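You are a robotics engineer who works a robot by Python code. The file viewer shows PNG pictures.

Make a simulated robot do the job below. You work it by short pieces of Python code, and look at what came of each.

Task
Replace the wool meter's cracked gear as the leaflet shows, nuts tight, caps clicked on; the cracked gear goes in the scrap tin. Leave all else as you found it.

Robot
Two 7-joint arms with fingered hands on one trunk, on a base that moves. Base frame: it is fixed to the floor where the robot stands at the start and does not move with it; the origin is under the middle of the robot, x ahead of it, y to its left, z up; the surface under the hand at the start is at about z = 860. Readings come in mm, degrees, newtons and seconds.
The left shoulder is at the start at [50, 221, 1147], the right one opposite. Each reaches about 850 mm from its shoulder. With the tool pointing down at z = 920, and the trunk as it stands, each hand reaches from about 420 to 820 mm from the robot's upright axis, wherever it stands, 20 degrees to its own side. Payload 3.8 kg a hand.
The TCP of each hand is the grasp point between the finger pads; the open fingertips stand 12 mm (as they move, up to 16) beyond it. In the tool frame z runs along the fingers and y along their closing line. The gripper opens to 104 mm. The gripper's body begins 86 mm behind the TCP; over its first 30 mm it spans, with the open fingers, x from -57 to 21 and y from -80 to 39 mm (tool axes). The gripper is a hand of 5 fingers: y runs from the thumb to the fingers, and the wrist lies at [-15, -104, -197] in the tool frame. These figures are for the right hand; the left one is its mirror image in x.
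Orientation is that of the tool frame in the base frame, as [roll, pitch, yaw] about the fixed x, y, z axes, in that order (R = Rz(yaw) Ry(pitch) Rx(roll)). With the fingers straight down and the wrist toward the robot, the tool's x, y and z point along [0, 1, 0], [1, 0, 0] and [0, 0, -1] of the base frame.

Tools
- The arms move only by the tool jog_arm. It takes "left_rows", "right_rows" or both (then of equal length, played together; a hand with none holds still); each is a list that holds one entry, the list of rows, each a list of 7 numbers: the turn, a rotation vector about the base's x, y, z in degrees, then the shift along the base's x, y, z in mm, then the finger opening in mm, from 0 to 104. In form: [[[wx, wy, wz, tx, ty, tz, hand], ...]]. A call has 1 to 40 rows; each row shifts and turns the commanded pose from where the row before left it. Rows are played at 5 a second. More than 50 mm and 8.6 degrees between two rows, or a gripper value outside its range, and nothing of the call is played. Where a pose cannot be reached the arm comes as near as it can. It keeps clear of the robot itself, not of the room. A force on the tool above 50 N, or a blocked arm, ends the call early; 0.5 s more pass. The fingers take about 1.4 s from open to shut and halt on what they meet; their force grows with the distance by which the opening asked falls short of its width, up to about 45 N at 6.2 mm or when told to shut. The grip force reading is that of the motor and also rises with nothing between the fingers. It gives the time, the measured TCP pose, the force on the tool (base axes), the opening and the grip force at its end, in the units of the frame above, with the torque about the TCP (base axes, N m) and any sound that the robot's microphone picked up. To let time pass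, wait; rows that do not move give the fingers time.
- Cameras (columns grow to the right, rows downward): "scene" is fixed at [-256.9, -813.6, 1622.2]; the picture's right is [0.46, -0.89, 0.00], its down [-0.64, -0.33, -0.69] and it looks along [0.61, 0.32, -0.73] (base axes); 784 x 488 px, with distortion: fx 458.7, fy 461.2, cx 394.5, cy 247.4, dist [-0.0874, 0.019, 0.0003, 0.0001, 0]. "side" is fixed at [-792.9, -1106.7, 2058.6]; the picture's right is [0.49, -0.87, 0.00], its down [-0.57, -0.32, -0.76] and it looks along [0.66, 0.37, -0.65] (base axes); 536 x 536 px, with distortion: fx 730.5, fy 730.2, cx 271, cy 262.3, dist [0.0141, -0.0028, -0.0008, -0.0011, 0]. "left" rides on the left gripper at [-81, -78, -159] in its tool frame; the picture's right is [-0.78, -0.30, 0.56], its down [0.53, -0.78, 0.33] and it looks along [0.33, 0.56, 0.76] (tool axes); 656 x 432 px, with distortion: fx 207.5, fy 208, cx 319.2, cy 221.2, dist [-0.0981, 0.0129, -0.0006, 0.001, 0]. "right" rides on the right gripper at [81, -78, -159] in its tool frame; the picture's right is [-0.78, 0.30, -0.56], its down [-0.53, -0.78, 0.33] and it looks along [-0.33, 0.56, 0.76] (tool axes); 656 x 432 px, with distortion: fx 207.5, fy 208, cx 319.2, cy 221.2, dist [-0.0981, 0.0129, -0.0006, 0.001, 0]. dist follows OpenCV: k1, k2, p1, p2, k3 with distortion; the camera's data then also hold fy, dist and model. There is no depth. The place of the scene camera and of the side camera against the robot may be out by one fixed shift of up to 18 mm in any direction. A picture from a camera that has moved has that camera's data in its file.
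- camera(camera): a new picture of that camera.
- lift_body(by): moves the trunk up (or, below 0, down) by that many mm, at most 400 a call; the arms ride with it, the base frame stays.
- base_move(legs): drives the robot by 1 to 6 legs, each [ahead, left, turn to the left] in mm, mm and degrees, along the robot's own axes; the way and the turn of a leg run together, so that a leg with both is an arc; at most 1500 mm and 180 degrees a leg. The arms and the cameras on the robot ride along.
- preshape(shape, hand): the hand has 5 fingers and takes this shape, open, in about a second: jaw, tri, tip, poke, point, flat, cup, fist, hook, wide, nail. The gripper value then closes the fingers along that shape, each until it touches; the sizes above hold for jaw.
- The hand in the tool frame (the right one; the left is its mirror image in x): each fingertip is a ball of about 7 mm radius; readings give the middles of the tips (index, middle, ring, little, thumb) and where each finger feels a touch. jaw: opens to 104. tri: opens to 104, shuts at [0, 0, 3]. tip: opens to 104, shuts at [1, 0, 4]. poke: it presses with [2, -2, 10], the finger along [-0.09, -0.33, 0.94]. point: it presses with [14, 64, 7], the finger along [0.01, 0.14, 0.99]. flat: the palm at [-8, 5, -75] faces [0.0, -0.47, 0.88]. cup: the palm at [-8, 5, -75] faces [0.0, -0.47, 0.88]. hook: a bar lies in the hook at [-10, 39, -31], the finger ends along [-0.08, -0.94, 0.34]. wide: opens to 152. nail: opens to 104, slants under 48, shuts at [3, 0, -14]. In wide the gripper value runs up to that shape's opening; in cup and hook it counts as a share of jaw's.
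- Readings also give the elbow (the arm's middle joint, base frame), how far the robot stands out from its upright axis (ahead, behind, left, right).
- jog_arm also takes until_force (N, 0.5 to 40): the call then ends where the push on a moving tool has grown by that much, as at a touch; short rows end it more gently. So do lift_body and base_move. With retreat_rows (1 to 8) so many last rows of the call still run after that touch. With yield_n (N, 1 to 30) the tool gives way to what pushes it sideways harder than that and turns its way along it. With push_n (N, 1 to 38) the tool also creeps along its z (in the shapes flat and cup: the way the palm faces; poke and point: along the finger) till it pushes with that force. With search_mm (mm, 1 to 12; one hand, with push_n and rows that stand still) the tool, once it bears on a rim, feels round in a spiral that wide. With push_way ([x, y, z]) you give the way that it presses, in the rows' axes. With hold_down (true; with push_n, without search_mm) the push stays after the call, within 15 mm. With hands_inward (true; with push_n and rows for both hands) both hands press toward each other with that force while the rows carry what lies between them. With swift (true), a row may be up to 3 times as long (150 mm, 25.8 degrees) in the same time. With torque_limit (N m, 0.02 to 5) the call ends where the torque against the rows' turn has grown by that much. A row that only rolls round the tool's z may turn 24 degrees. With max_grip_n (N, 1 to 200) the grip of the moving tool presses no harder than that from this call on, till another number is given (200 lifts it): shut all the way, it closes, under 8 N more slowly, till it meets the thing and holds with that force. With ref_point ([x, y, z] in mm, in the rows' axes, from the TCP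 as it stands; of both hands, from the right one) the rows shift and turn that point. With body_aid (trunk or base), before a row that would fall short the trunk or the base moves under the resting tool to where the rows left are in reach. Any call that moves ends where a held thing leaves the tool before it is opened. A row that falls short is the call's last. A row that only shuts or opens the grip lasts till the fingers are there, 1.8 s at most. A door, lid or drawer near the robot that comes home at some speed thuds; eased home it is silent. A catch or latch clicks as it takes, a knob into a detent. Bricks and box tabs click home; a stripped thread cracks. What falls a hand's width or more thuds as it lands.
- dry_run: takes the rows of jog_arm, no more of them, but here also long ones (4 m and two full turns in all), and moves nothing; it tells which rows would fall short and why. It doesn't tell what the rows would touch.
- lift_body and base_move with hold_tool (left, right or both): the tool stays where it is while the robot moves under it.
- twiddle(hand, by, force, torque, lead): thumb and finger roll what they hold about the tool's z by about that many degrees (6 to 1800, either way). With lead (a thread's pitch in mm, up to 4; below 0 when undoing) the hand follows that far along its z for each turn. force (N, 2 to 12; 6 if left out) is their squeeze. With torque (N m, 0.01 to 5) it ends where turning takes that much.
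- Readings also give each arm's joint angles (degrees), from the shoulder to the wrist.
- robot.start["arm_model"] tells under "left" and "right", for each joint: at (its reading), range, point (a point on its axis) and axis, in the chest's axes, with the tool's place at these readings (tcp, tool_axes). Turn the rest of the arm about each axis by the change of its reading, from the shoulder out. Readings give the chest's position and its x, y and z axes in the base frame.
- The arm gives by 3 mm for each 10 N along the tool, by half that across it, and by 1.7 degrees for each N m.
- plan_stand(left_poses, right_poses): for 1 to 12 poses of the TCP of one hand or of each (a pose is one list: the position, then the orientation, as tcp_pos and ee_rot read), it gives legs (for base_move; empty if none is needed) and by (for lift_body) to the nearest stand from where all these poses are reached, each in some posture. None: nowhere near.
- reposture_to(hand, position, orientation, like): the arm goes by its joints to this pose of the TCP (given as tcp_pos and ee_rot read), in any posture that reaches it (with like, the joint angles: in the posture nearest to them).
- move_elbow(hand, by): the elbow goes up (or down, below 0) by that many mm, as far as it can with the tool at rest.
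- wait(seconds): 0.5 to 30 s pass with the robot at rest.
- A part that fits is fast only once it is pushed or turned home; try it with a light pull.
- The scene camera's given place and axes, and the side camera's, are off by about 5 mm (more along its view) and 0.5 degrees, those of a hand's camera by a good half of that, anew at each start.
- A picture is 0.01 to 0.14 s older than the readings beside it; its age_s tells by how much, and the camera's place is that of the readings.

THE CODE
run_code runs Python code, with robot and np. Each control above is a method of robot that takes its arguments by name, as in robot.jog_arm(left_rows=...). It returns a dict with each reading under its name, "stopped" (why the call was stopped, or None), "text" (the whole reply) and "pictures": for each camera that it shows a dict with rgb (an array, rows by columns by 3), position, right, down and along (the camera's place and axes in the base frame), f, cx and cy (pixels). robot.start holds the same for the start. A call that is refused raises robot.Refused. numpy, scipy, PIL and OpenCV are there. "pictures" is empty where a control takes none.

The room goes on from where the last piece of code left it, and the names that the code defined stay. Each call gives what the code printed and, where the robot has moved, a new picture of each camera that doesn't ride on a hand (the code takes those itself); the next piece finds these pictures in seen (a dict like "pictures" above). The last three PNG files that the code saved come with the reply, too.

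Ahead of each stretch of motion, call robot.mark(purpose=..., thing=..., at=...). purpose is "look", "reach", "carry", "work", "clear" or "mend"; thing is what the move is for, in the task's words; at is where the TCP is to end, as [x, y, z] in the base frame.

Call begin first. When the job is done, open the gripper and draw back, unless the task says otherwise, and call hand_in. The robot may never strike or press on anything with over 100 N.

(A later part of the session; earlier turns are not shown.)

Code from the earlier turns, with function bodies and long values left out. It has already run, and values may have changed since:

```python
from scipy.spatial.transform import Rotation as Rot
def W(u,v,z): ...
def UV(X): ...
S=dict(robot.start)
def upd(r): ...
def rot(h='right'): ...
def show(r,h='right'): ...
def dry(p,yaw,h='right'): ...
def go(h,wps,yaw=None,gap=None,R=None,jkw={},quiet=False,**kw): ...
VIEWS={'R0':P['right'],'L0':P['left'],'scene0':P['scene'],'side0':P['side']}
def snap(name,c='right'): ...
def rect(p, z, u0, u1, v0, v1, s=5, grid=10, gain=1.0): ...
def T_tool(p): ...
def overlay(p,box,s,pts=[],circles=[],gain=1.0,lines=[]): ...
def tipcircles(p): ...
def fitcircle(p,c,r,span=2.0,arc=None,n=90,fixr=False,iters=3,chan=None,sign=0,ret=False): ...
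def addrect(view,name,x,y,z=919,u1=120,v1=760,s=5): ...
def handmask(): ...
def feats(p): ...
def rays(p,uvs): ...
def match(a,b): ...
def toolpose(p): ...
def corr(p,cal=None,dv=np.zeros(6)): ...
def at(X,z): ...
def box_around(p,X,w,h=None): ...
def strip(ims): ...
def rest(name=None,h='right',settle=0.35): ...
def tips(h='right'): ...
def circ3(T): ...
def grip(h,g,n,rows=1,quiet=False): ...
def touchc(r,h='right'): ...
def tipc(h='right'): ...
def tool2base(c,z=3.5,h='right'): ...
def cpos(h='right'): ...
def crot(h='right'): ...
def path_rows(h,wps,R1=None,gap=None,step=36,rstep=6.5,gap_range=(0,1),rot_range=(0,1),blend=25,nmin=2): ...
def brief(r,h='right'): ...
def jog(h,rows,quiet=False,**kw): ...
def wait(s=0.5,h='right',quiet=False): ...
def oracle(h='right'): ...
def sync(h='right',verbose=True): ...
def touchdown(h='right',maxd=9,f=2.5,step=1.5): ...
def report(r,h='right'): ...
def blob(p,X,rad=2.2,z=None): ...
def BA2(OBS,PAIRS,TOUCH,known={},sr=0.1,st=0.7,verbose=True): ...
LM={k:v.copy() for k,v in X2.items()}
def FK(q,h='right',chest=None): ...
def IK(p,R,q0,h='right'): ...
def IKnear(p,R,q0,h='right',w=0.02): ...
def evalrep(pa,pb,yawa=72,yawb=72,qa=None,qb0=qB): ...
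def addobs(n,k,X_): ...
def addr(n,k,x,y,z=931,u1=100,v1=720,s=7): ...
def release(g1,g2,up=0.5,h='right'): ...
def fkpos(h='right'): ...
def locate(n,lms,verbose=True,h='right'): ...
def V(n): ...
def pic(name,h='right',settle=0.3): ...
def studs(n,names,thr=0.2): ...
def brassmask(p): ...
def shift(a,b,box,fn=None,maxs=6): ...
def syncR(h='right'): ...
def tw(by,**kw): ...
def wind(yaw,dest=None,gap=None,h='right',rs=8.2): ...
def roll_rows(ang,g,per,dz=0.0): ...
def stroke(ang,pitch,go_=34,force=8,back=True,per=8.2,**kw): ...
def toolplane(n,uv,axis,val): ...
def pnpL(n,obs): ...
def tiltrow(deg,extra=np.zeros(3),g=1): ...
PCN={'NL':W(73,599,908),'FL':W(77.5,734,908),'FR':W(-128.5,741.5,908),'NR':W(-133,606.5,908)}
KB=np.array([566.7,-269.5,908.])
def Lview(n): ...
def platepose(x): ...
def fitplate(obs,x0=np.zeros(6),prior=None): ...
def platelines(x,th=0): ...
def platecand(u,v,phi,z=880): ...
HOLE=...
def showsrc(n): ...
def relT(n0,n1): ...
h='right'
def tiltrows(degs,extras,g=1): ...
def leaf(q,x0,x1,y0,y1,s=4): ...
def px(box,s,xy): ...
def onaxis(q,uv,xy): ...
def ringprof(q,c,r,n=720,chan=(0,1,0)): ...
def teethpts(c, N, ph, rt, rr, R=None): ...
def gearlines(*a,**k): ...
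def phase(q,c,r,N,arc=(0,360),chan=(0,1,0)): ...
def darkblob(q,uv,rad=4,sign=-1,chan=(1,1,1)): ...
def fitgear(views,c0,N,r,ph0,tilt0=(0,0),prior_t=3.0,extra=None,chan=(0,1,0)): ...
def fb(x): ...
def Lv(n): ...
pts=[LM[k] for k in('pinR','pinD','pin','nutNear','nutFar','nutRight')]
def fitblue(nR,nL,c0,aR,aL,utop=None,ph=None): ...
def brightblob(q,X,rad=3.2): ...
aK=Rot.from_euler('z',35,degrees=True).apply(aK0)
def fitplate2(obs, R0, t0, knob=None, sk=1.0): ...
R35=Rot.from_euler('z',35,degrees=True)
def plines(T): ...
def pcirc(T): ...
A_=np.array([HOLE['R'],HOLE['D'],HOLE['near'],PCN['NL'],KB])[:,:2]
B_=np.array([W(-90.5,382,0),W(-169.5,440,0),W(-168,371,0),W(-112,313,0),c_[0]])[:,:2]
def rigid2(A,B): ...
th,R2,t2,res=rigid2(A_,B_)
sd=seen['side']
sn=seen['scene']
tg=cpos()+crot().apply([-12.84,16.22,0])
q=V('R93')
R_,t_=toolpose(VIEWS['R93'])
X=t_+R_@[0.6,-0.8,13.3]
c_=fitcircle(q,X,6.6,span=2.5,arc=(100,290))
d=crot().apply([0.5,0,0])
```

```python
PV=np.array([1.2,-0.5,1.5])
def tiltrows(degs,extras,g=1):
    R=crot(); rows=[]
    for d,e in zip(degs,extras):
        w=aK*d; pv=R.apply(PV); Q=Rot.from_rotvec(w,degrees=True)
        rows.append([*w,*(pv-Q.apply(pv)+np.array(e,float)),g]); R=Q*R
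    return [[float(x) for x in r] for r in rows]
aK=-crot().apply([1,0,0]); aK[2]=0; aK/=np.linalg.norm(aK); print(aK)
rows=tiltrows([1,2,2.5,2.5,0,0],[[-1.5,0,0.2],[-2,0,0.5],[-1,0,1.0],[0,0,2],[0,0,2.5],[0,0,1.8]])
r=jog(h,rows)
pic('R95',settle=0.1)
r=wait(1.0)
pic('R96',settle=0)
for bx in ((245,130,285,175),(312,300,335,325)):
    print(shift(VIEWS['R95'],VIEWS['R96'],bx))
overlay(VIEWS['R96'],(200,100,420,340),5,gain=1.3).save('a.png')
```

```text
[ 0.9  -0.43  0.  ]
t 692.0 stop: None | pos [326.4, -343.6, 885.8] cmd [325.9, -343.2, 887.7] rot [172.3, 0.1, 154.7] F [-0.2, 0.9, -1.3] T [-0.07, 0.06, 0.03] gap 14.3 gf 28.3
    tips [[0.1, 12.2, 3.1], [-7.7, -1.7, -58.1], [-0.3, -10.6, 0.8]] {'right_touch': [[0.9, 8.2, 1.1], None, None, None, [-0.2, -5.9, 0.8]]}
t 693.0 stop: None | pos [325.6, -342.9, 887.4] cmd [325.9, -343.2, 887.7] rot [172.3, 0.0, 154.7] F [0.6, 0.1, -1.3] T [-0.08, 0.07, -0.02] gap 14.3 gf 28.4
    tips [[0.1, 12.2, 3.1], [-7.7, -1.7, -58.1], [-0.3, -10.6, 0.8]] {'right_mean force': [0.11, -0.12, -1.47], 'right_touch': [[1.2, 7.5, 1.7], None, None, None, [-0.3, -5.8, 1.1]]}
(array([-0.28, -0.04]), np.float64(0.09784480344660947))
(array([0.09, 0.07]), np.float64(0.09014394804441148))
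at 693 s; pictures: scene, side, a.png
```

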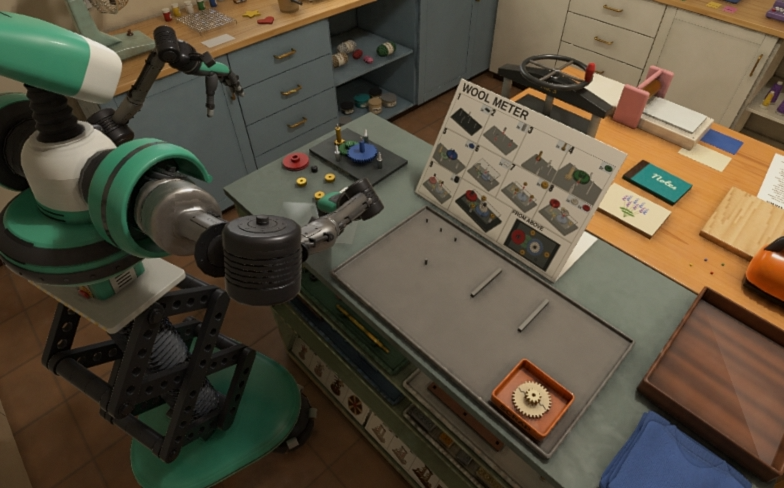

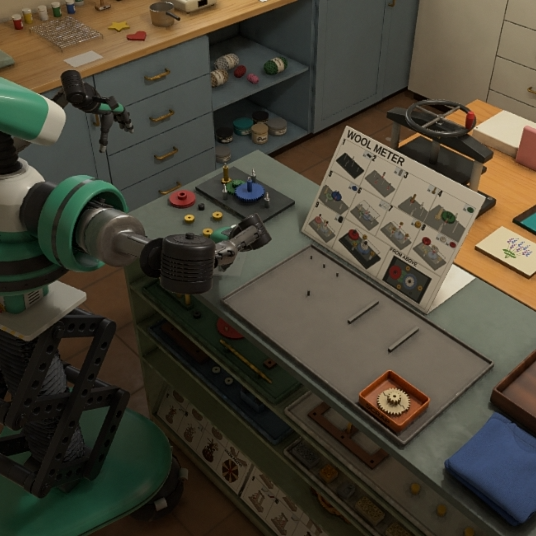

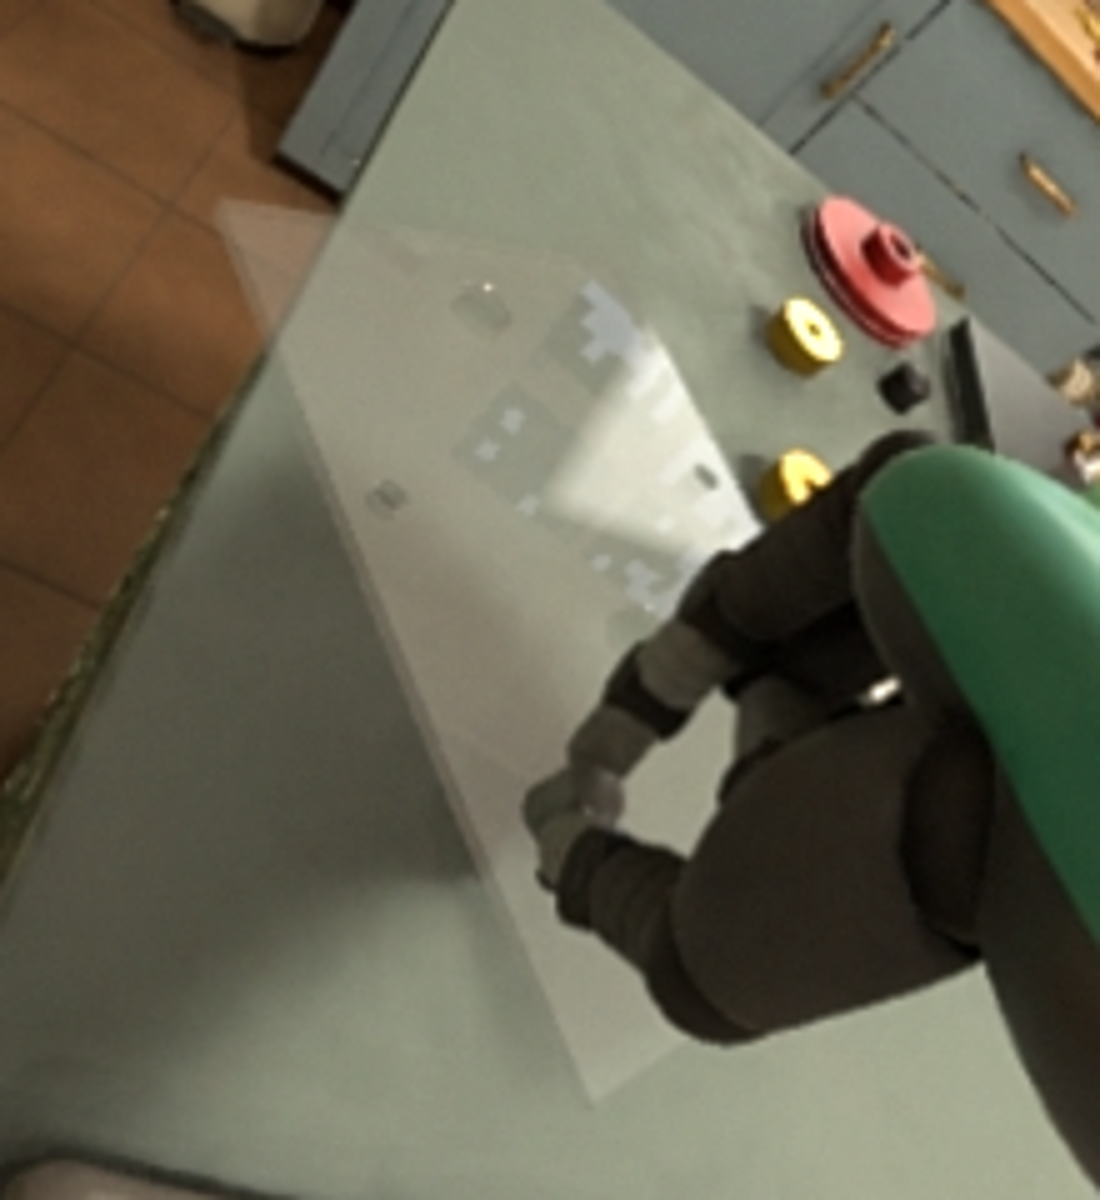

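```python
q=V('R96'); R_,t_=toolpose(VIEWS['R96']); bb=(200,100)
obs=[(q,PCN['NL'],px(bb,5,(221,199))),(q,PCN['NR'],px(bb,5,(600,1101))),(q,HOLE['R']-[0,0,2.7],px(bb,5,(482,310))),(q,HOLE['near']-[0,0,2.7],px(bb,5,(386,496))),(q,HOLE['far']-[0,0,2.7],px(bb,5,(706,477)))]
KZ=10.5
x,T,res=fitplate2(obs,R35,t_-[0,0,13],knob=t_+R_@[0,0.8,1.5],sk=1.0); print(x.round(2),res.round(1))
for k in PCN: print(k,T(PCN[k]).round(1))
overlay(q,(200,100,420,340),5,gain=1.3,lines=plines(T),circles=pcirc(T)).save('a.png')
```

```text
[-2.13  0.06  1.15  0.04  2.21  1.79] [ 0.3 -0.  -0.   0.6  1.   0.3 -0.1  0.8 -1.1 -0.9 -0.4  1.7  0.7]
NL [ 255.3 -200.4  870.6]
FL [ 382.1 -154.2  868.8]
FR [ 453.4 -347.4  875.9]
NR [ 326.5 -393.7  877.7]
at 693 s; pictures: a.png
```

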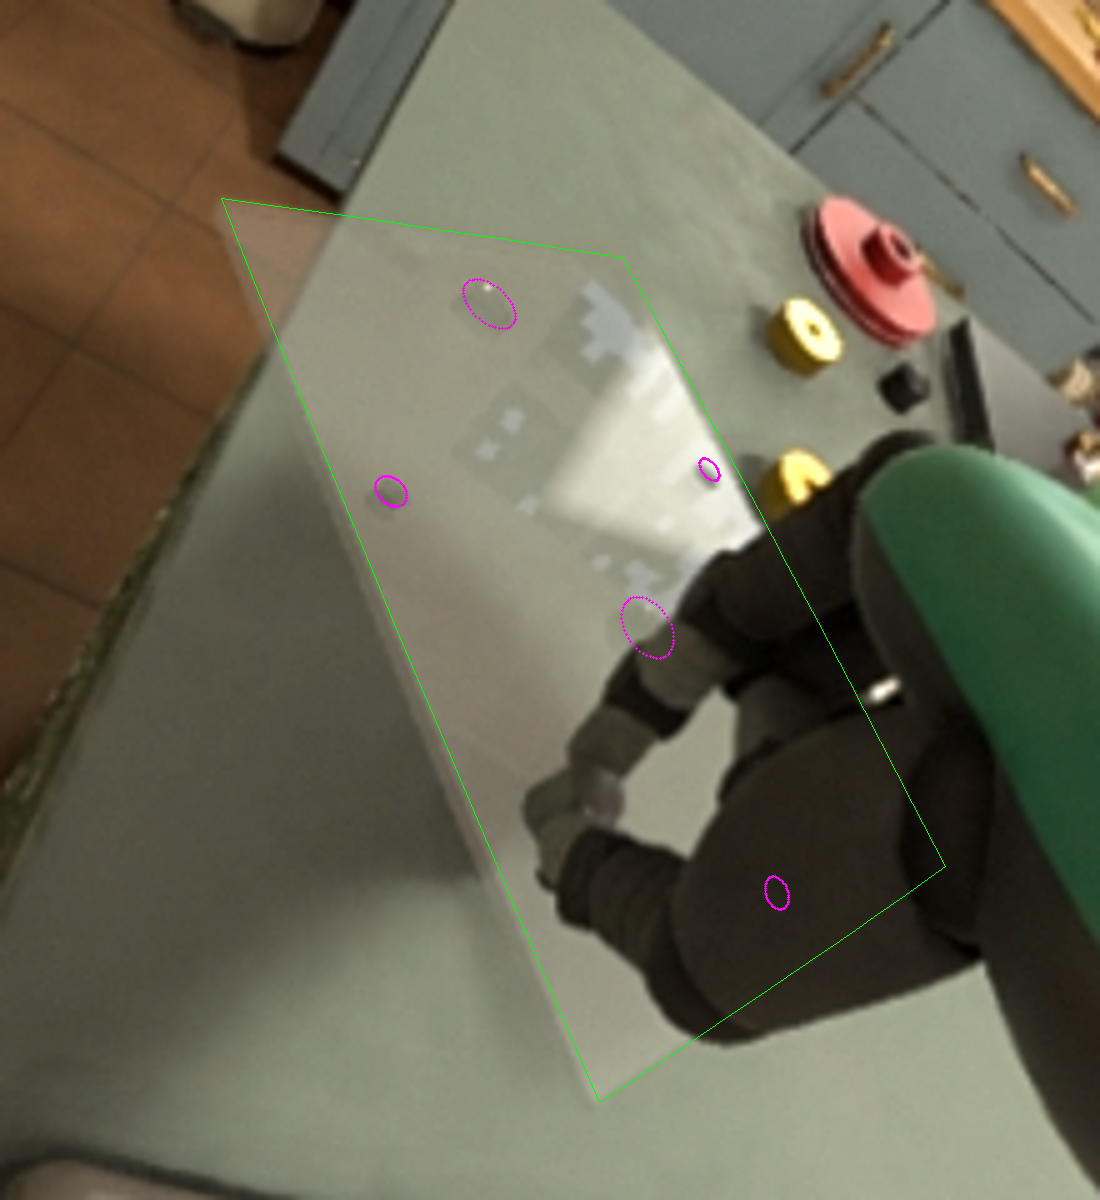

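```python
robot.mark(purpose='carry',thing='clear plate',at=[567,-269.5,921])
r=jog(h,[[0.7,0,0,0,0,3,1],[0.8,0,0,0,0,5,1],[0.6,0,0,0,0,4,1]])
pic('R97',settle=0.3)
r=wait(1.5)
pic('R98',settle=0)
def track(n0,n1):
    print([np.round(shift(VIEWS[n0],VIEWS[n1],bx)[0],2).tolist() for bx in ((240,135,256,160),(312,306,332,325),(270,192,285,206))])
track('R96','R97'); track('R97','R98')
strip([overlay(VIEWS[n],(230,125,360,330),4,gain=1.3) for n in ('R96','R98')]).save('a.png')
```

```text
t 694.0 stop: None | pos [325.6, -345.4, 900.0] cmd [325.9, -343.2, 899.7] rot [170.4, -1.0, 154.7] F [-0.6, -0.3, -2.1] T [-0.08, 0.01, 0.02] gap 14.2 gf 28.0
    tips [[0.1, 12.2, 3.1], [-7.7, -1.7, -58.1], [-0.3, -10.6, 0.8]] {'right_touch': [[0.6, 8.5, 1.5], None, None, None, [0.8, -6.8, 1.4]]}
t 695.5 stop: None | pos [325.7, -345.3, 900.0] cmd [325.9, -343.2, 899.7] rot [170.4, -1.0, 154.8] F [0.0, -0.3, -1.5] T [-0.11, 0.04, -0.02] gap 14.2 gf 28.0
    tips [[0.1, 12.2, 3.1], [-7.7, -1.7, -58.1], [-0.3, -10.6, 0.8]] {'right_mean force': [0.0, -0.1, -1.54], 'right_touch': [[1.7, 8.2, 1.8], None, None, None, [0.2, -5.6, 2.6]]}
[[-1.57, 2.36], [0.47, -0.41], [-0.81, 0.77]]
[[0.03, 0.01], [0.08, 0.08], [0.02, 0.01]]
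at 695 s; pictures: scene, side, a.png
```

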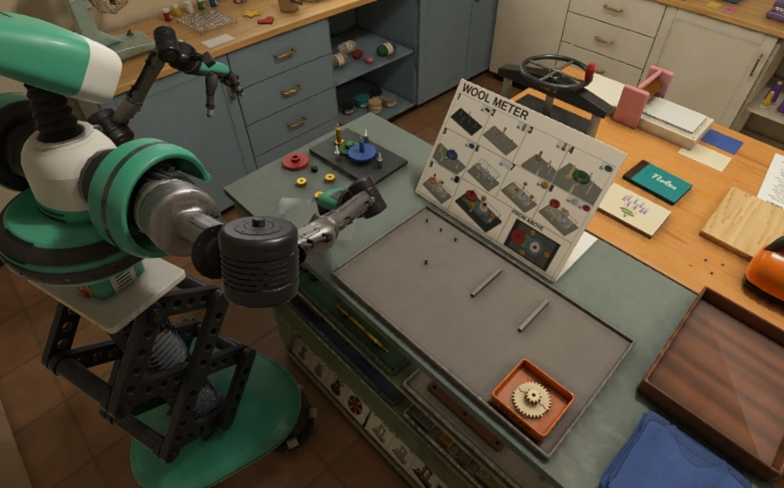

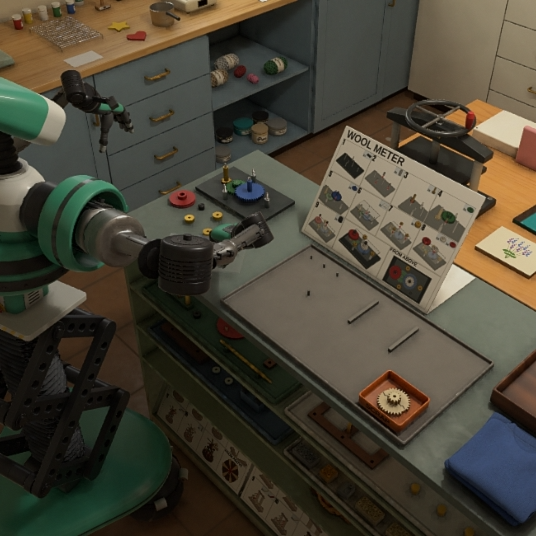

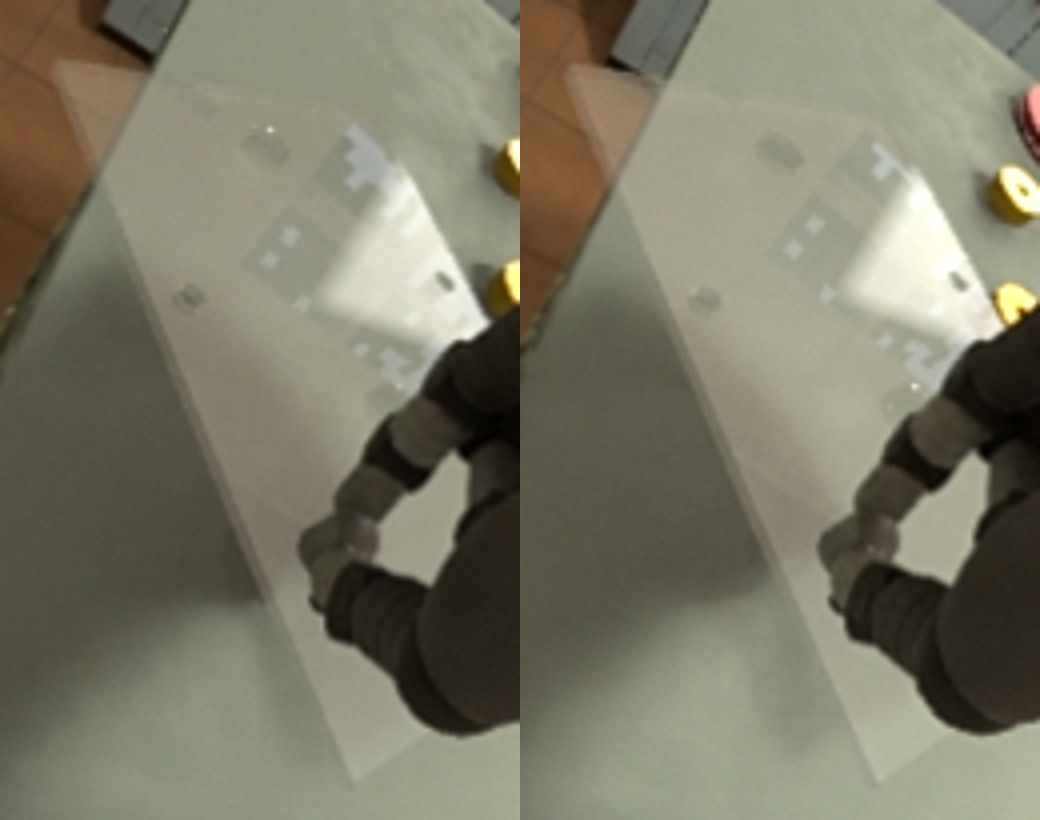

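```python
q=V('R98'); R_,t_=toolpose(VIEWS['R98'])
d96={'NL':(-0.8,1.2),'NR':(0.47,-0.41),'R':(-1.4,1.3),'near':(-0.81,0.77),'far':(-1.4,-0.2)}
obs=[(q,PCN['NL'],px(bb,5,(221,199))+d96['NL']),(q,PCN['NR'],px(bb,5,(600,1101))+d96['NR']),(q,HOLE['R']-[0,0,2.7],px(bb,5,(482,310))+d96['R']),(q,HOLE['near']-[0,0,2.7],px(bb,5,(386,496))+d96['near']),(q,HOLE['far']-[0,0,2.7],px(bb,5,(706,477))+d96['far'])]
x,T,res=fitplate2(obs,R35,t_-[0,0,13],knob=t_+R_@[0,0.8,1.5],sk=1.0); print(x.round(2),res.round(1))
for k in PCN: print(k,T(PCN[k]).round(1))
Rp=Rot.from_rotvec(np.radians(x[:3]))*R35
SH=np.array([1.4,0.1,0])
Rt=Rp.inv()*Rot.from_matrix(R_); print(Rt.as_euler('xyz',degrees=True))
ktool=R_.T@(T(KB)-t_); print('knob foot in tool',ktool)
tg=at(KB+SH,962)-Rt.apply(ktool); print(tg)
Rcmd=Rt*(Rot.from_matrix(R_).inv()*crot())
p0=cpos()
rows=path_rows(h,[at(p0,935),at(0.35*p0+0.65*tg,985),at(tg,985),tg],Rcmd,rot_range=(0.12,0.9),blend=[25,60,9],step=20)
print(len(rows),robot.dry_run(right_rows=[rows])['text'])
# clearance check of the plate's underside against tall things
tall=[(LM['pinR'],7),(LM['pinD'],7),(LM['nutNear'],7),(LM['nutFar'],7),(LM['nutRight'],7),(np.array([477.4,-293.9,884]),30),(np.array([466,-355,877]),8),(np.array([438,-232,877]),13)]
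Pq=p0.copy(); Rq=crot(); R0_=crot(); worst=99
for r_ in rows:
    Pq=Pq+r_[3:6]; Rq=Rot.from_rotvec(r_[:3],degrees=True)*Rq; dR=Rq*R0_.inv()
    Tk=lambda X_: dR.apply(T(X_)-t_)+Pq
    Rk=dR*Rp; o=Tk(KB)
    for X_,rad in tall:
        Y=Rk.inv().apply(X_-o)+KB; a=(Y-PCN['NL'])[:2]; e1=(PCN['FL']-PCN['NL'])[:2]; e2=(PCN['NR']-PCN['NL'])[:2]
        s1=a@e1/np.linalg.norm(e1); s2=a@e2/np.linalg.norm(e2)
        if -rad-8<s1<135+rad+8 and -rad-8<s2<206+rad+8: worst=min(worst,902.5-Y[2]); 
        if -rad-8<s1<135+rad+8 and -rad-8<s2<206+rad+8 and 902.5-Y[2]<12: print(Pq.round(),X_.round(),round(902.5-Y[2],1))
print(worst)
```

```text
[-0.73  0.21  1.43  0.15  2.88  1.48] [-0.5  0.2  0.1  0.6  1.2 -0.6  0.   0.4 -0.7  0.3 -0.2  2.1  0.3]
NL [ 254.8 -200.2  885.4]
FL [ 381.5 -153.3  884.3]
FR [ 453.7 -346.3  886.5]
NR [ 327.  -393.3  887.6]
[169.62  -1.18 118.3 ]
knob foot in tool [ 0.88  0.7  11.82]
[ 566.15 -271.72  973.48]
23 every row is in reach
right fingertips at the last pose, as now bent (base frame): [[577.0, -265.0, 973.0], [560.0, -286.0, 1030.0], [565.0, -302.0, 1037.0], [569.0, -314.0, 1041.0], [558.0, -276.0, 971.0]]
[ 326. -343.  901.] [ 466 -355  877] 6.6
[ 326. -343.  905.] [ 466 -355  877] 10.4
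6.582667349400026
at 695 s; pictures: scene, side
```

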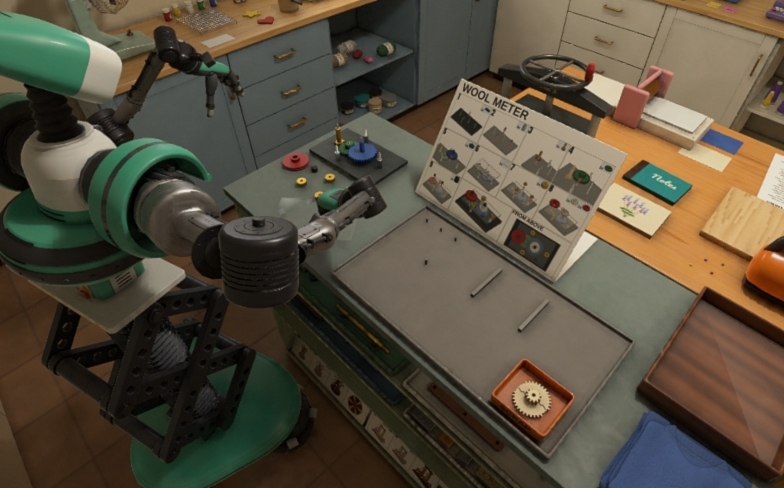

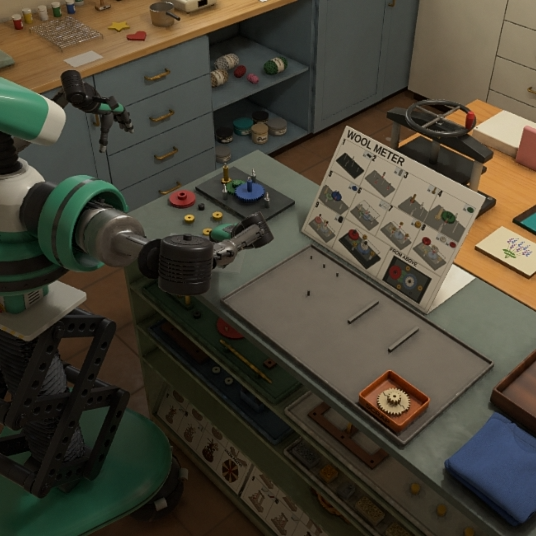

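```python
r=jog(h,rows)
pic('R99',settle=0.5); pic('L99','left',0)
track('R98','R99')
q=V('R99'); R_,t_=toolpose(VIEWS['R99'])
dR=Rot.from_matrix(R_)*Rot.from_matrix(toolpose(VIEWS['R98'])[0]).inv(); t98=toolpose(VIEWS['R98'])[1]
T98=T; T99=lambda X_,dR=dR,t_=t_: dR.apply(T98(X_)-t98)+t_
overlay(q,(200,100,420,340),5,gain=1.3,pts=pts).save('a.png')
ql=Lv('L99'); overlay(ql,(420,0,656,170),5,gain=1.3,pts=pts).save('b.png')
for k in HOLE: print(k,(T99(HOLE[k])-HOLE[k]-SH).round(1))
```

```text
t 700.4 stop: None | pos [565.4, -272.9, 972.5] cmd [566.1, -271.7, 973.5] rot [169.4, -0.9, 118.2] F [-0.6, -0.9, -2.3] T [-0.06, 0.1, 0.01] gap 13.6 gf 27.9
    tips [[2.5, 9.9, 3.3], [-7.7, -1.7, -58.1], [-2.4, -10.7, 0.2]] {'right_touch': [[0.9, 7.2, 2.2], None, None, None, [-0.6, -6.8, 2.4]]}
[[1.61, -0.47], [6.2, -0.73], [1.35, 10.73]]
R [ 1.4  2.1 54.1]
D [ 1.3  2.1 53.8]
near [ 1.4  2.2 53.6]
far [ 1.3  2.1 54.2]
right [ 1.2  2.2 53.5]
at 700 s; pictures: scene, side, a.png, b.png
```

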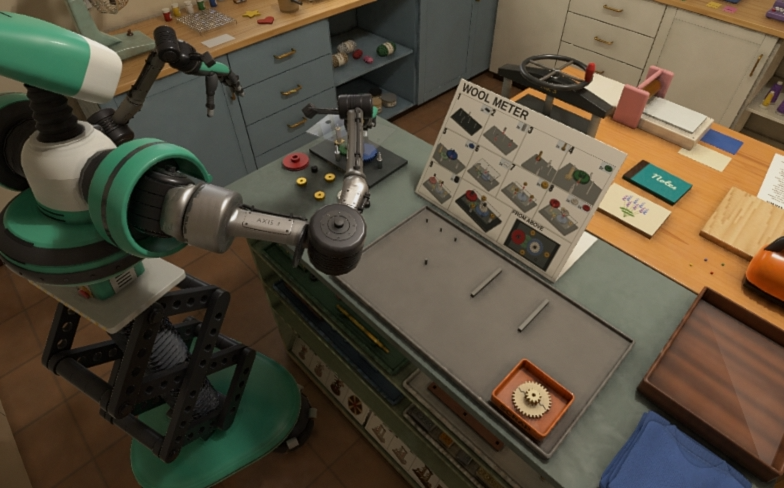

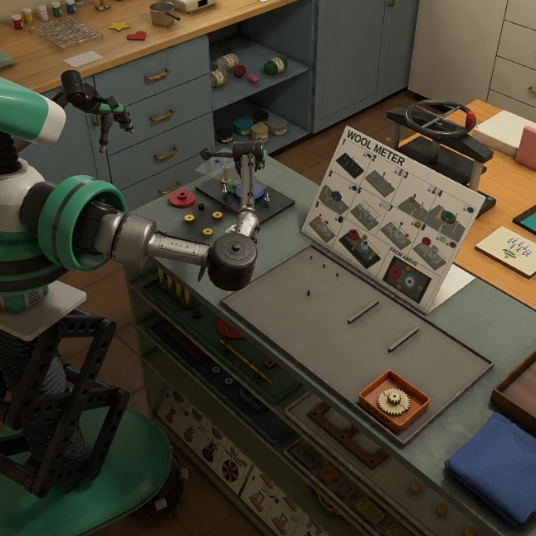

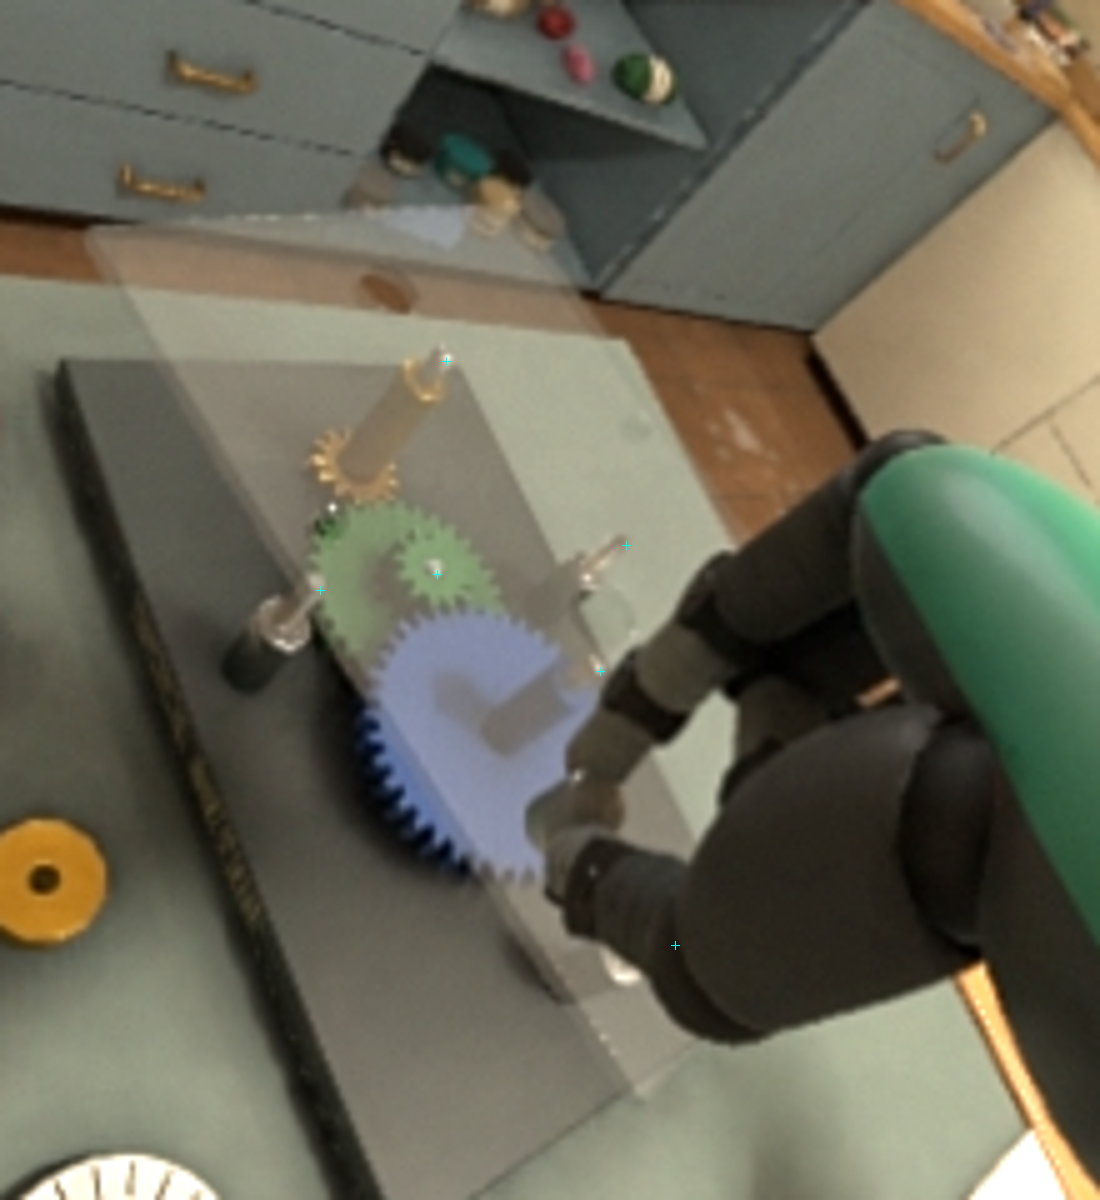

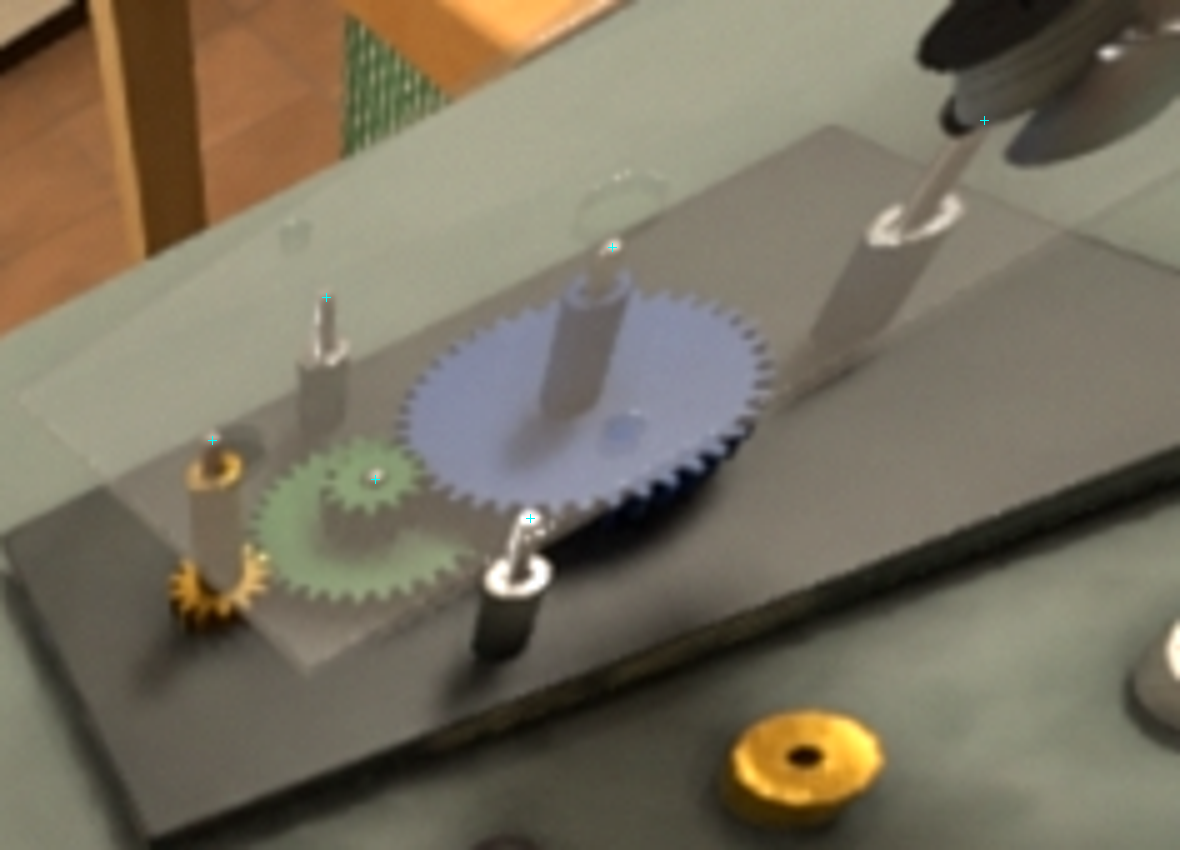

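```python
r=wait(0.5)
pic('R100',settle=0); pic('L100','left',0)
def track2(n0,n1):
    print([np.round(shift(VIEWS[n0],VIEWS[n1],bx)[0],2).tolist() for bx in ((212,139,232,160),(318,308,338,325),(268,151,287,166))])
track2('R99','R100')
```

```text
t 700.9 stop: None | pos [565.4, -273.0, 972.7] cmd [566.1, -271.7, 973.5] rot [169.1, -1.0, 118.2] F [0.8, -0.1, -1.6] T [-0.08, 0.08, 0.01] gap 13.6 gf 28.0
    tips [[2.5, 9.9, 3.3], [-7.7, -1.7, -58.1], [1.1, -12.2, 1.1]] {'right_mean force': [-0.13, 0.37, -1.51], 'right_touch': [[1.9, 6.9, 2.1], None, None, None, [1.6, -6.8, 1.5]]}
[[6.0, 1.45], [-7.74, 5.29], [1.56, 0.31]]
at 701 s; pictures: scene, side
```

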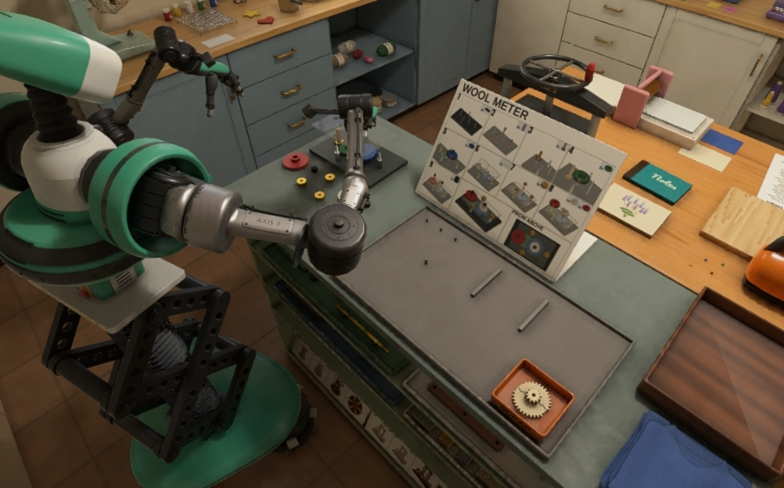

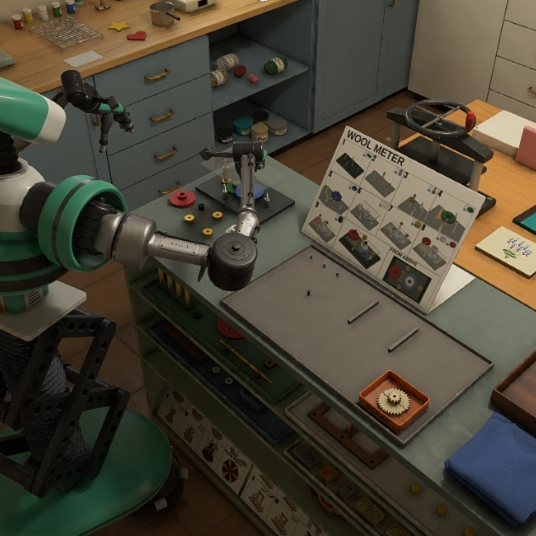

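```python
pic('R101',settle=0); pic('L101','left',0)
print(VIEWS['R100'].get('age_s'),VIEWS['R101'].get('age_s'))
strip([overlay(VIEWS[n],(200,125,360,330),3,gain=1.3) for n in ('R99','R100','R101')]).save('a.png')
strip([overlay(VIEWS[n],(420,0,656,170),3,gain=1.3) for n in ('L100','L101')]).save('b.png')
```

```text
0.042 0.042
at 701 s; pictures: a.png, b.png
```

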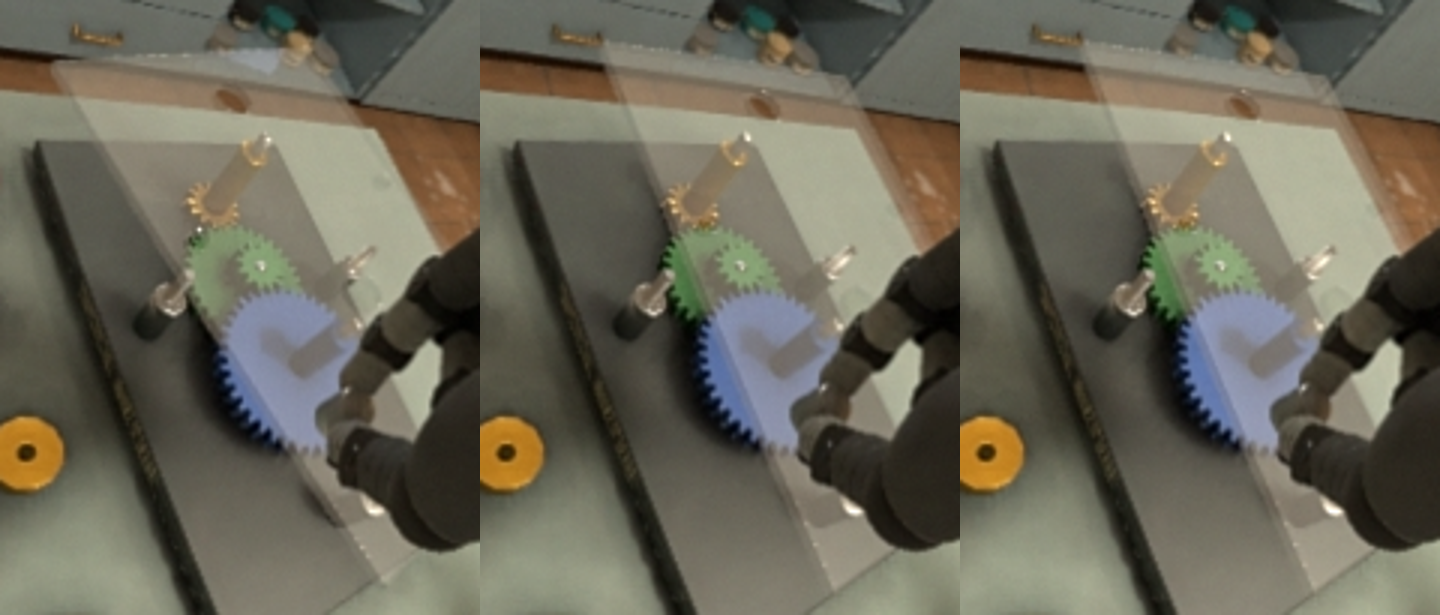

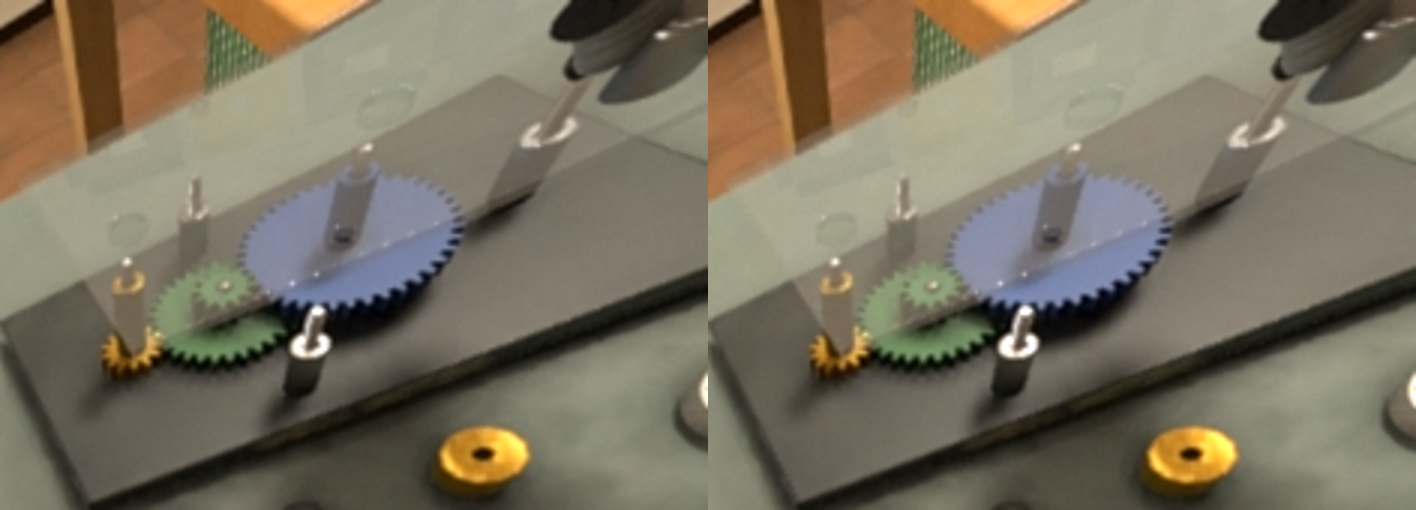

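```python
ns=[]
for i in range(6):
    r=wait(0.5,quiet=True); n='R102_%d'%i; pic(n,settle=0); ns.append(n)
    print(r['t'],r['right_finger_gap'],r['right_fingertips'][0],r['right_fingertips'][4])
strip([overlay(VIEWS[n],(210,125,330,330),2,gain=1.3) for n in ns]).save('a.png')
```

```text
701.4 13.7 [2.5, 9.9, 3.3] [2.1, -11.5, 1.1]
701.9 13.7 [2.5, 9.9, 3.3] [2.1, -11.5, 1.1]
702.5 13.7 [1.3, 10.0, 3.1] [3.8, -12.0, 1.7]
703.0 13.5 [1.3, 10.0, 3.1] [3.2, -12.4, 1.7]
703.5 13.5 [1.3, 10.0, 3.1] [3.2, -12.4, 1.7]
704.0 13.5 [1.3, 10.0, 3.1] [3.2, -12.4, 1.7]
at 704 s; pictures: scene, side, a.png
```

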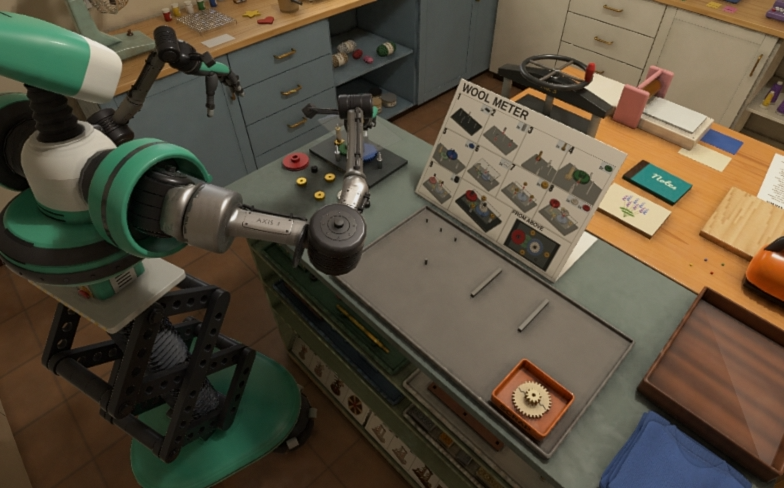

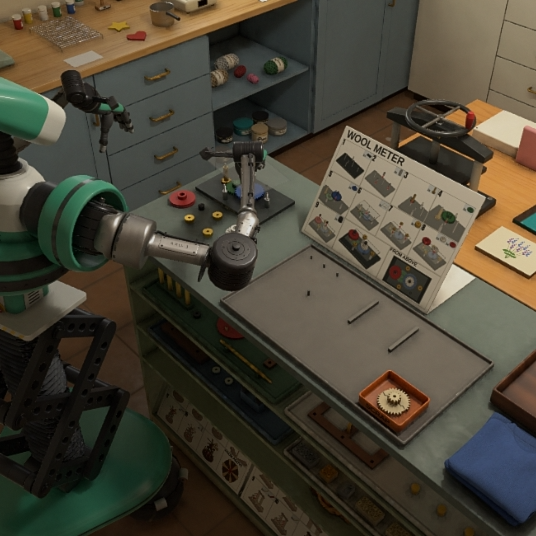

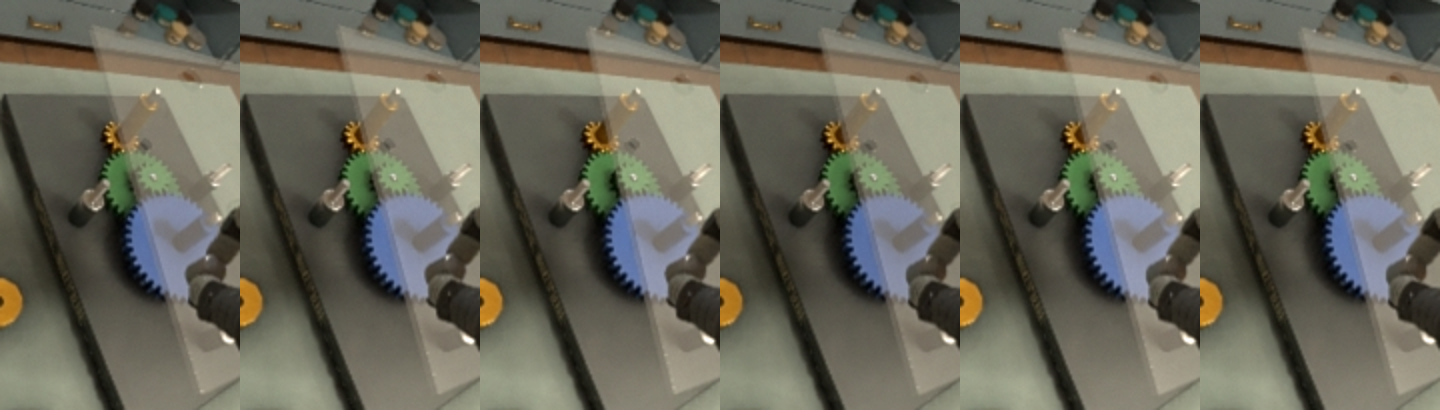

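```python
pic('R103',settle=0); pic('L103','left',0)
track_=lambda a,b,bs:print([np.round(shift(VIEWS[a],VIEWS[b],bx)[0],2).tolist() for bx in bs])
for a,b in zip(ns[1:],ns[2:]+['R103']): track_(a,b,((252,130,275,155),(300,158,320,174),(300,305,325,326)))
q=V('R103'); ql=Lv('L103')
overlay(q,(230,115,390,335),6,gain=1.3).save('a.png')
overlay(ql,(410,0,656,150),6,gain=1.3).save('b.png')
```

```text
[[4.35, 0.74], [3.44, 0.54], [-1.46, 0.52]]
[[-3.0, -0.35], [-1.83, -0.29], [1.63, -0.36]]
[[0.11, 0.02], [0.11, 0.01], [-0.08, 0.02]]
[[-0.04, 0.02], [0.1, 0.03], [0.02, 0.02]]
[[0.02, 0.02], [0.04, 0.0], [-0.05, 0.03]]
at 704 s; pictures: a.png, b.png
```

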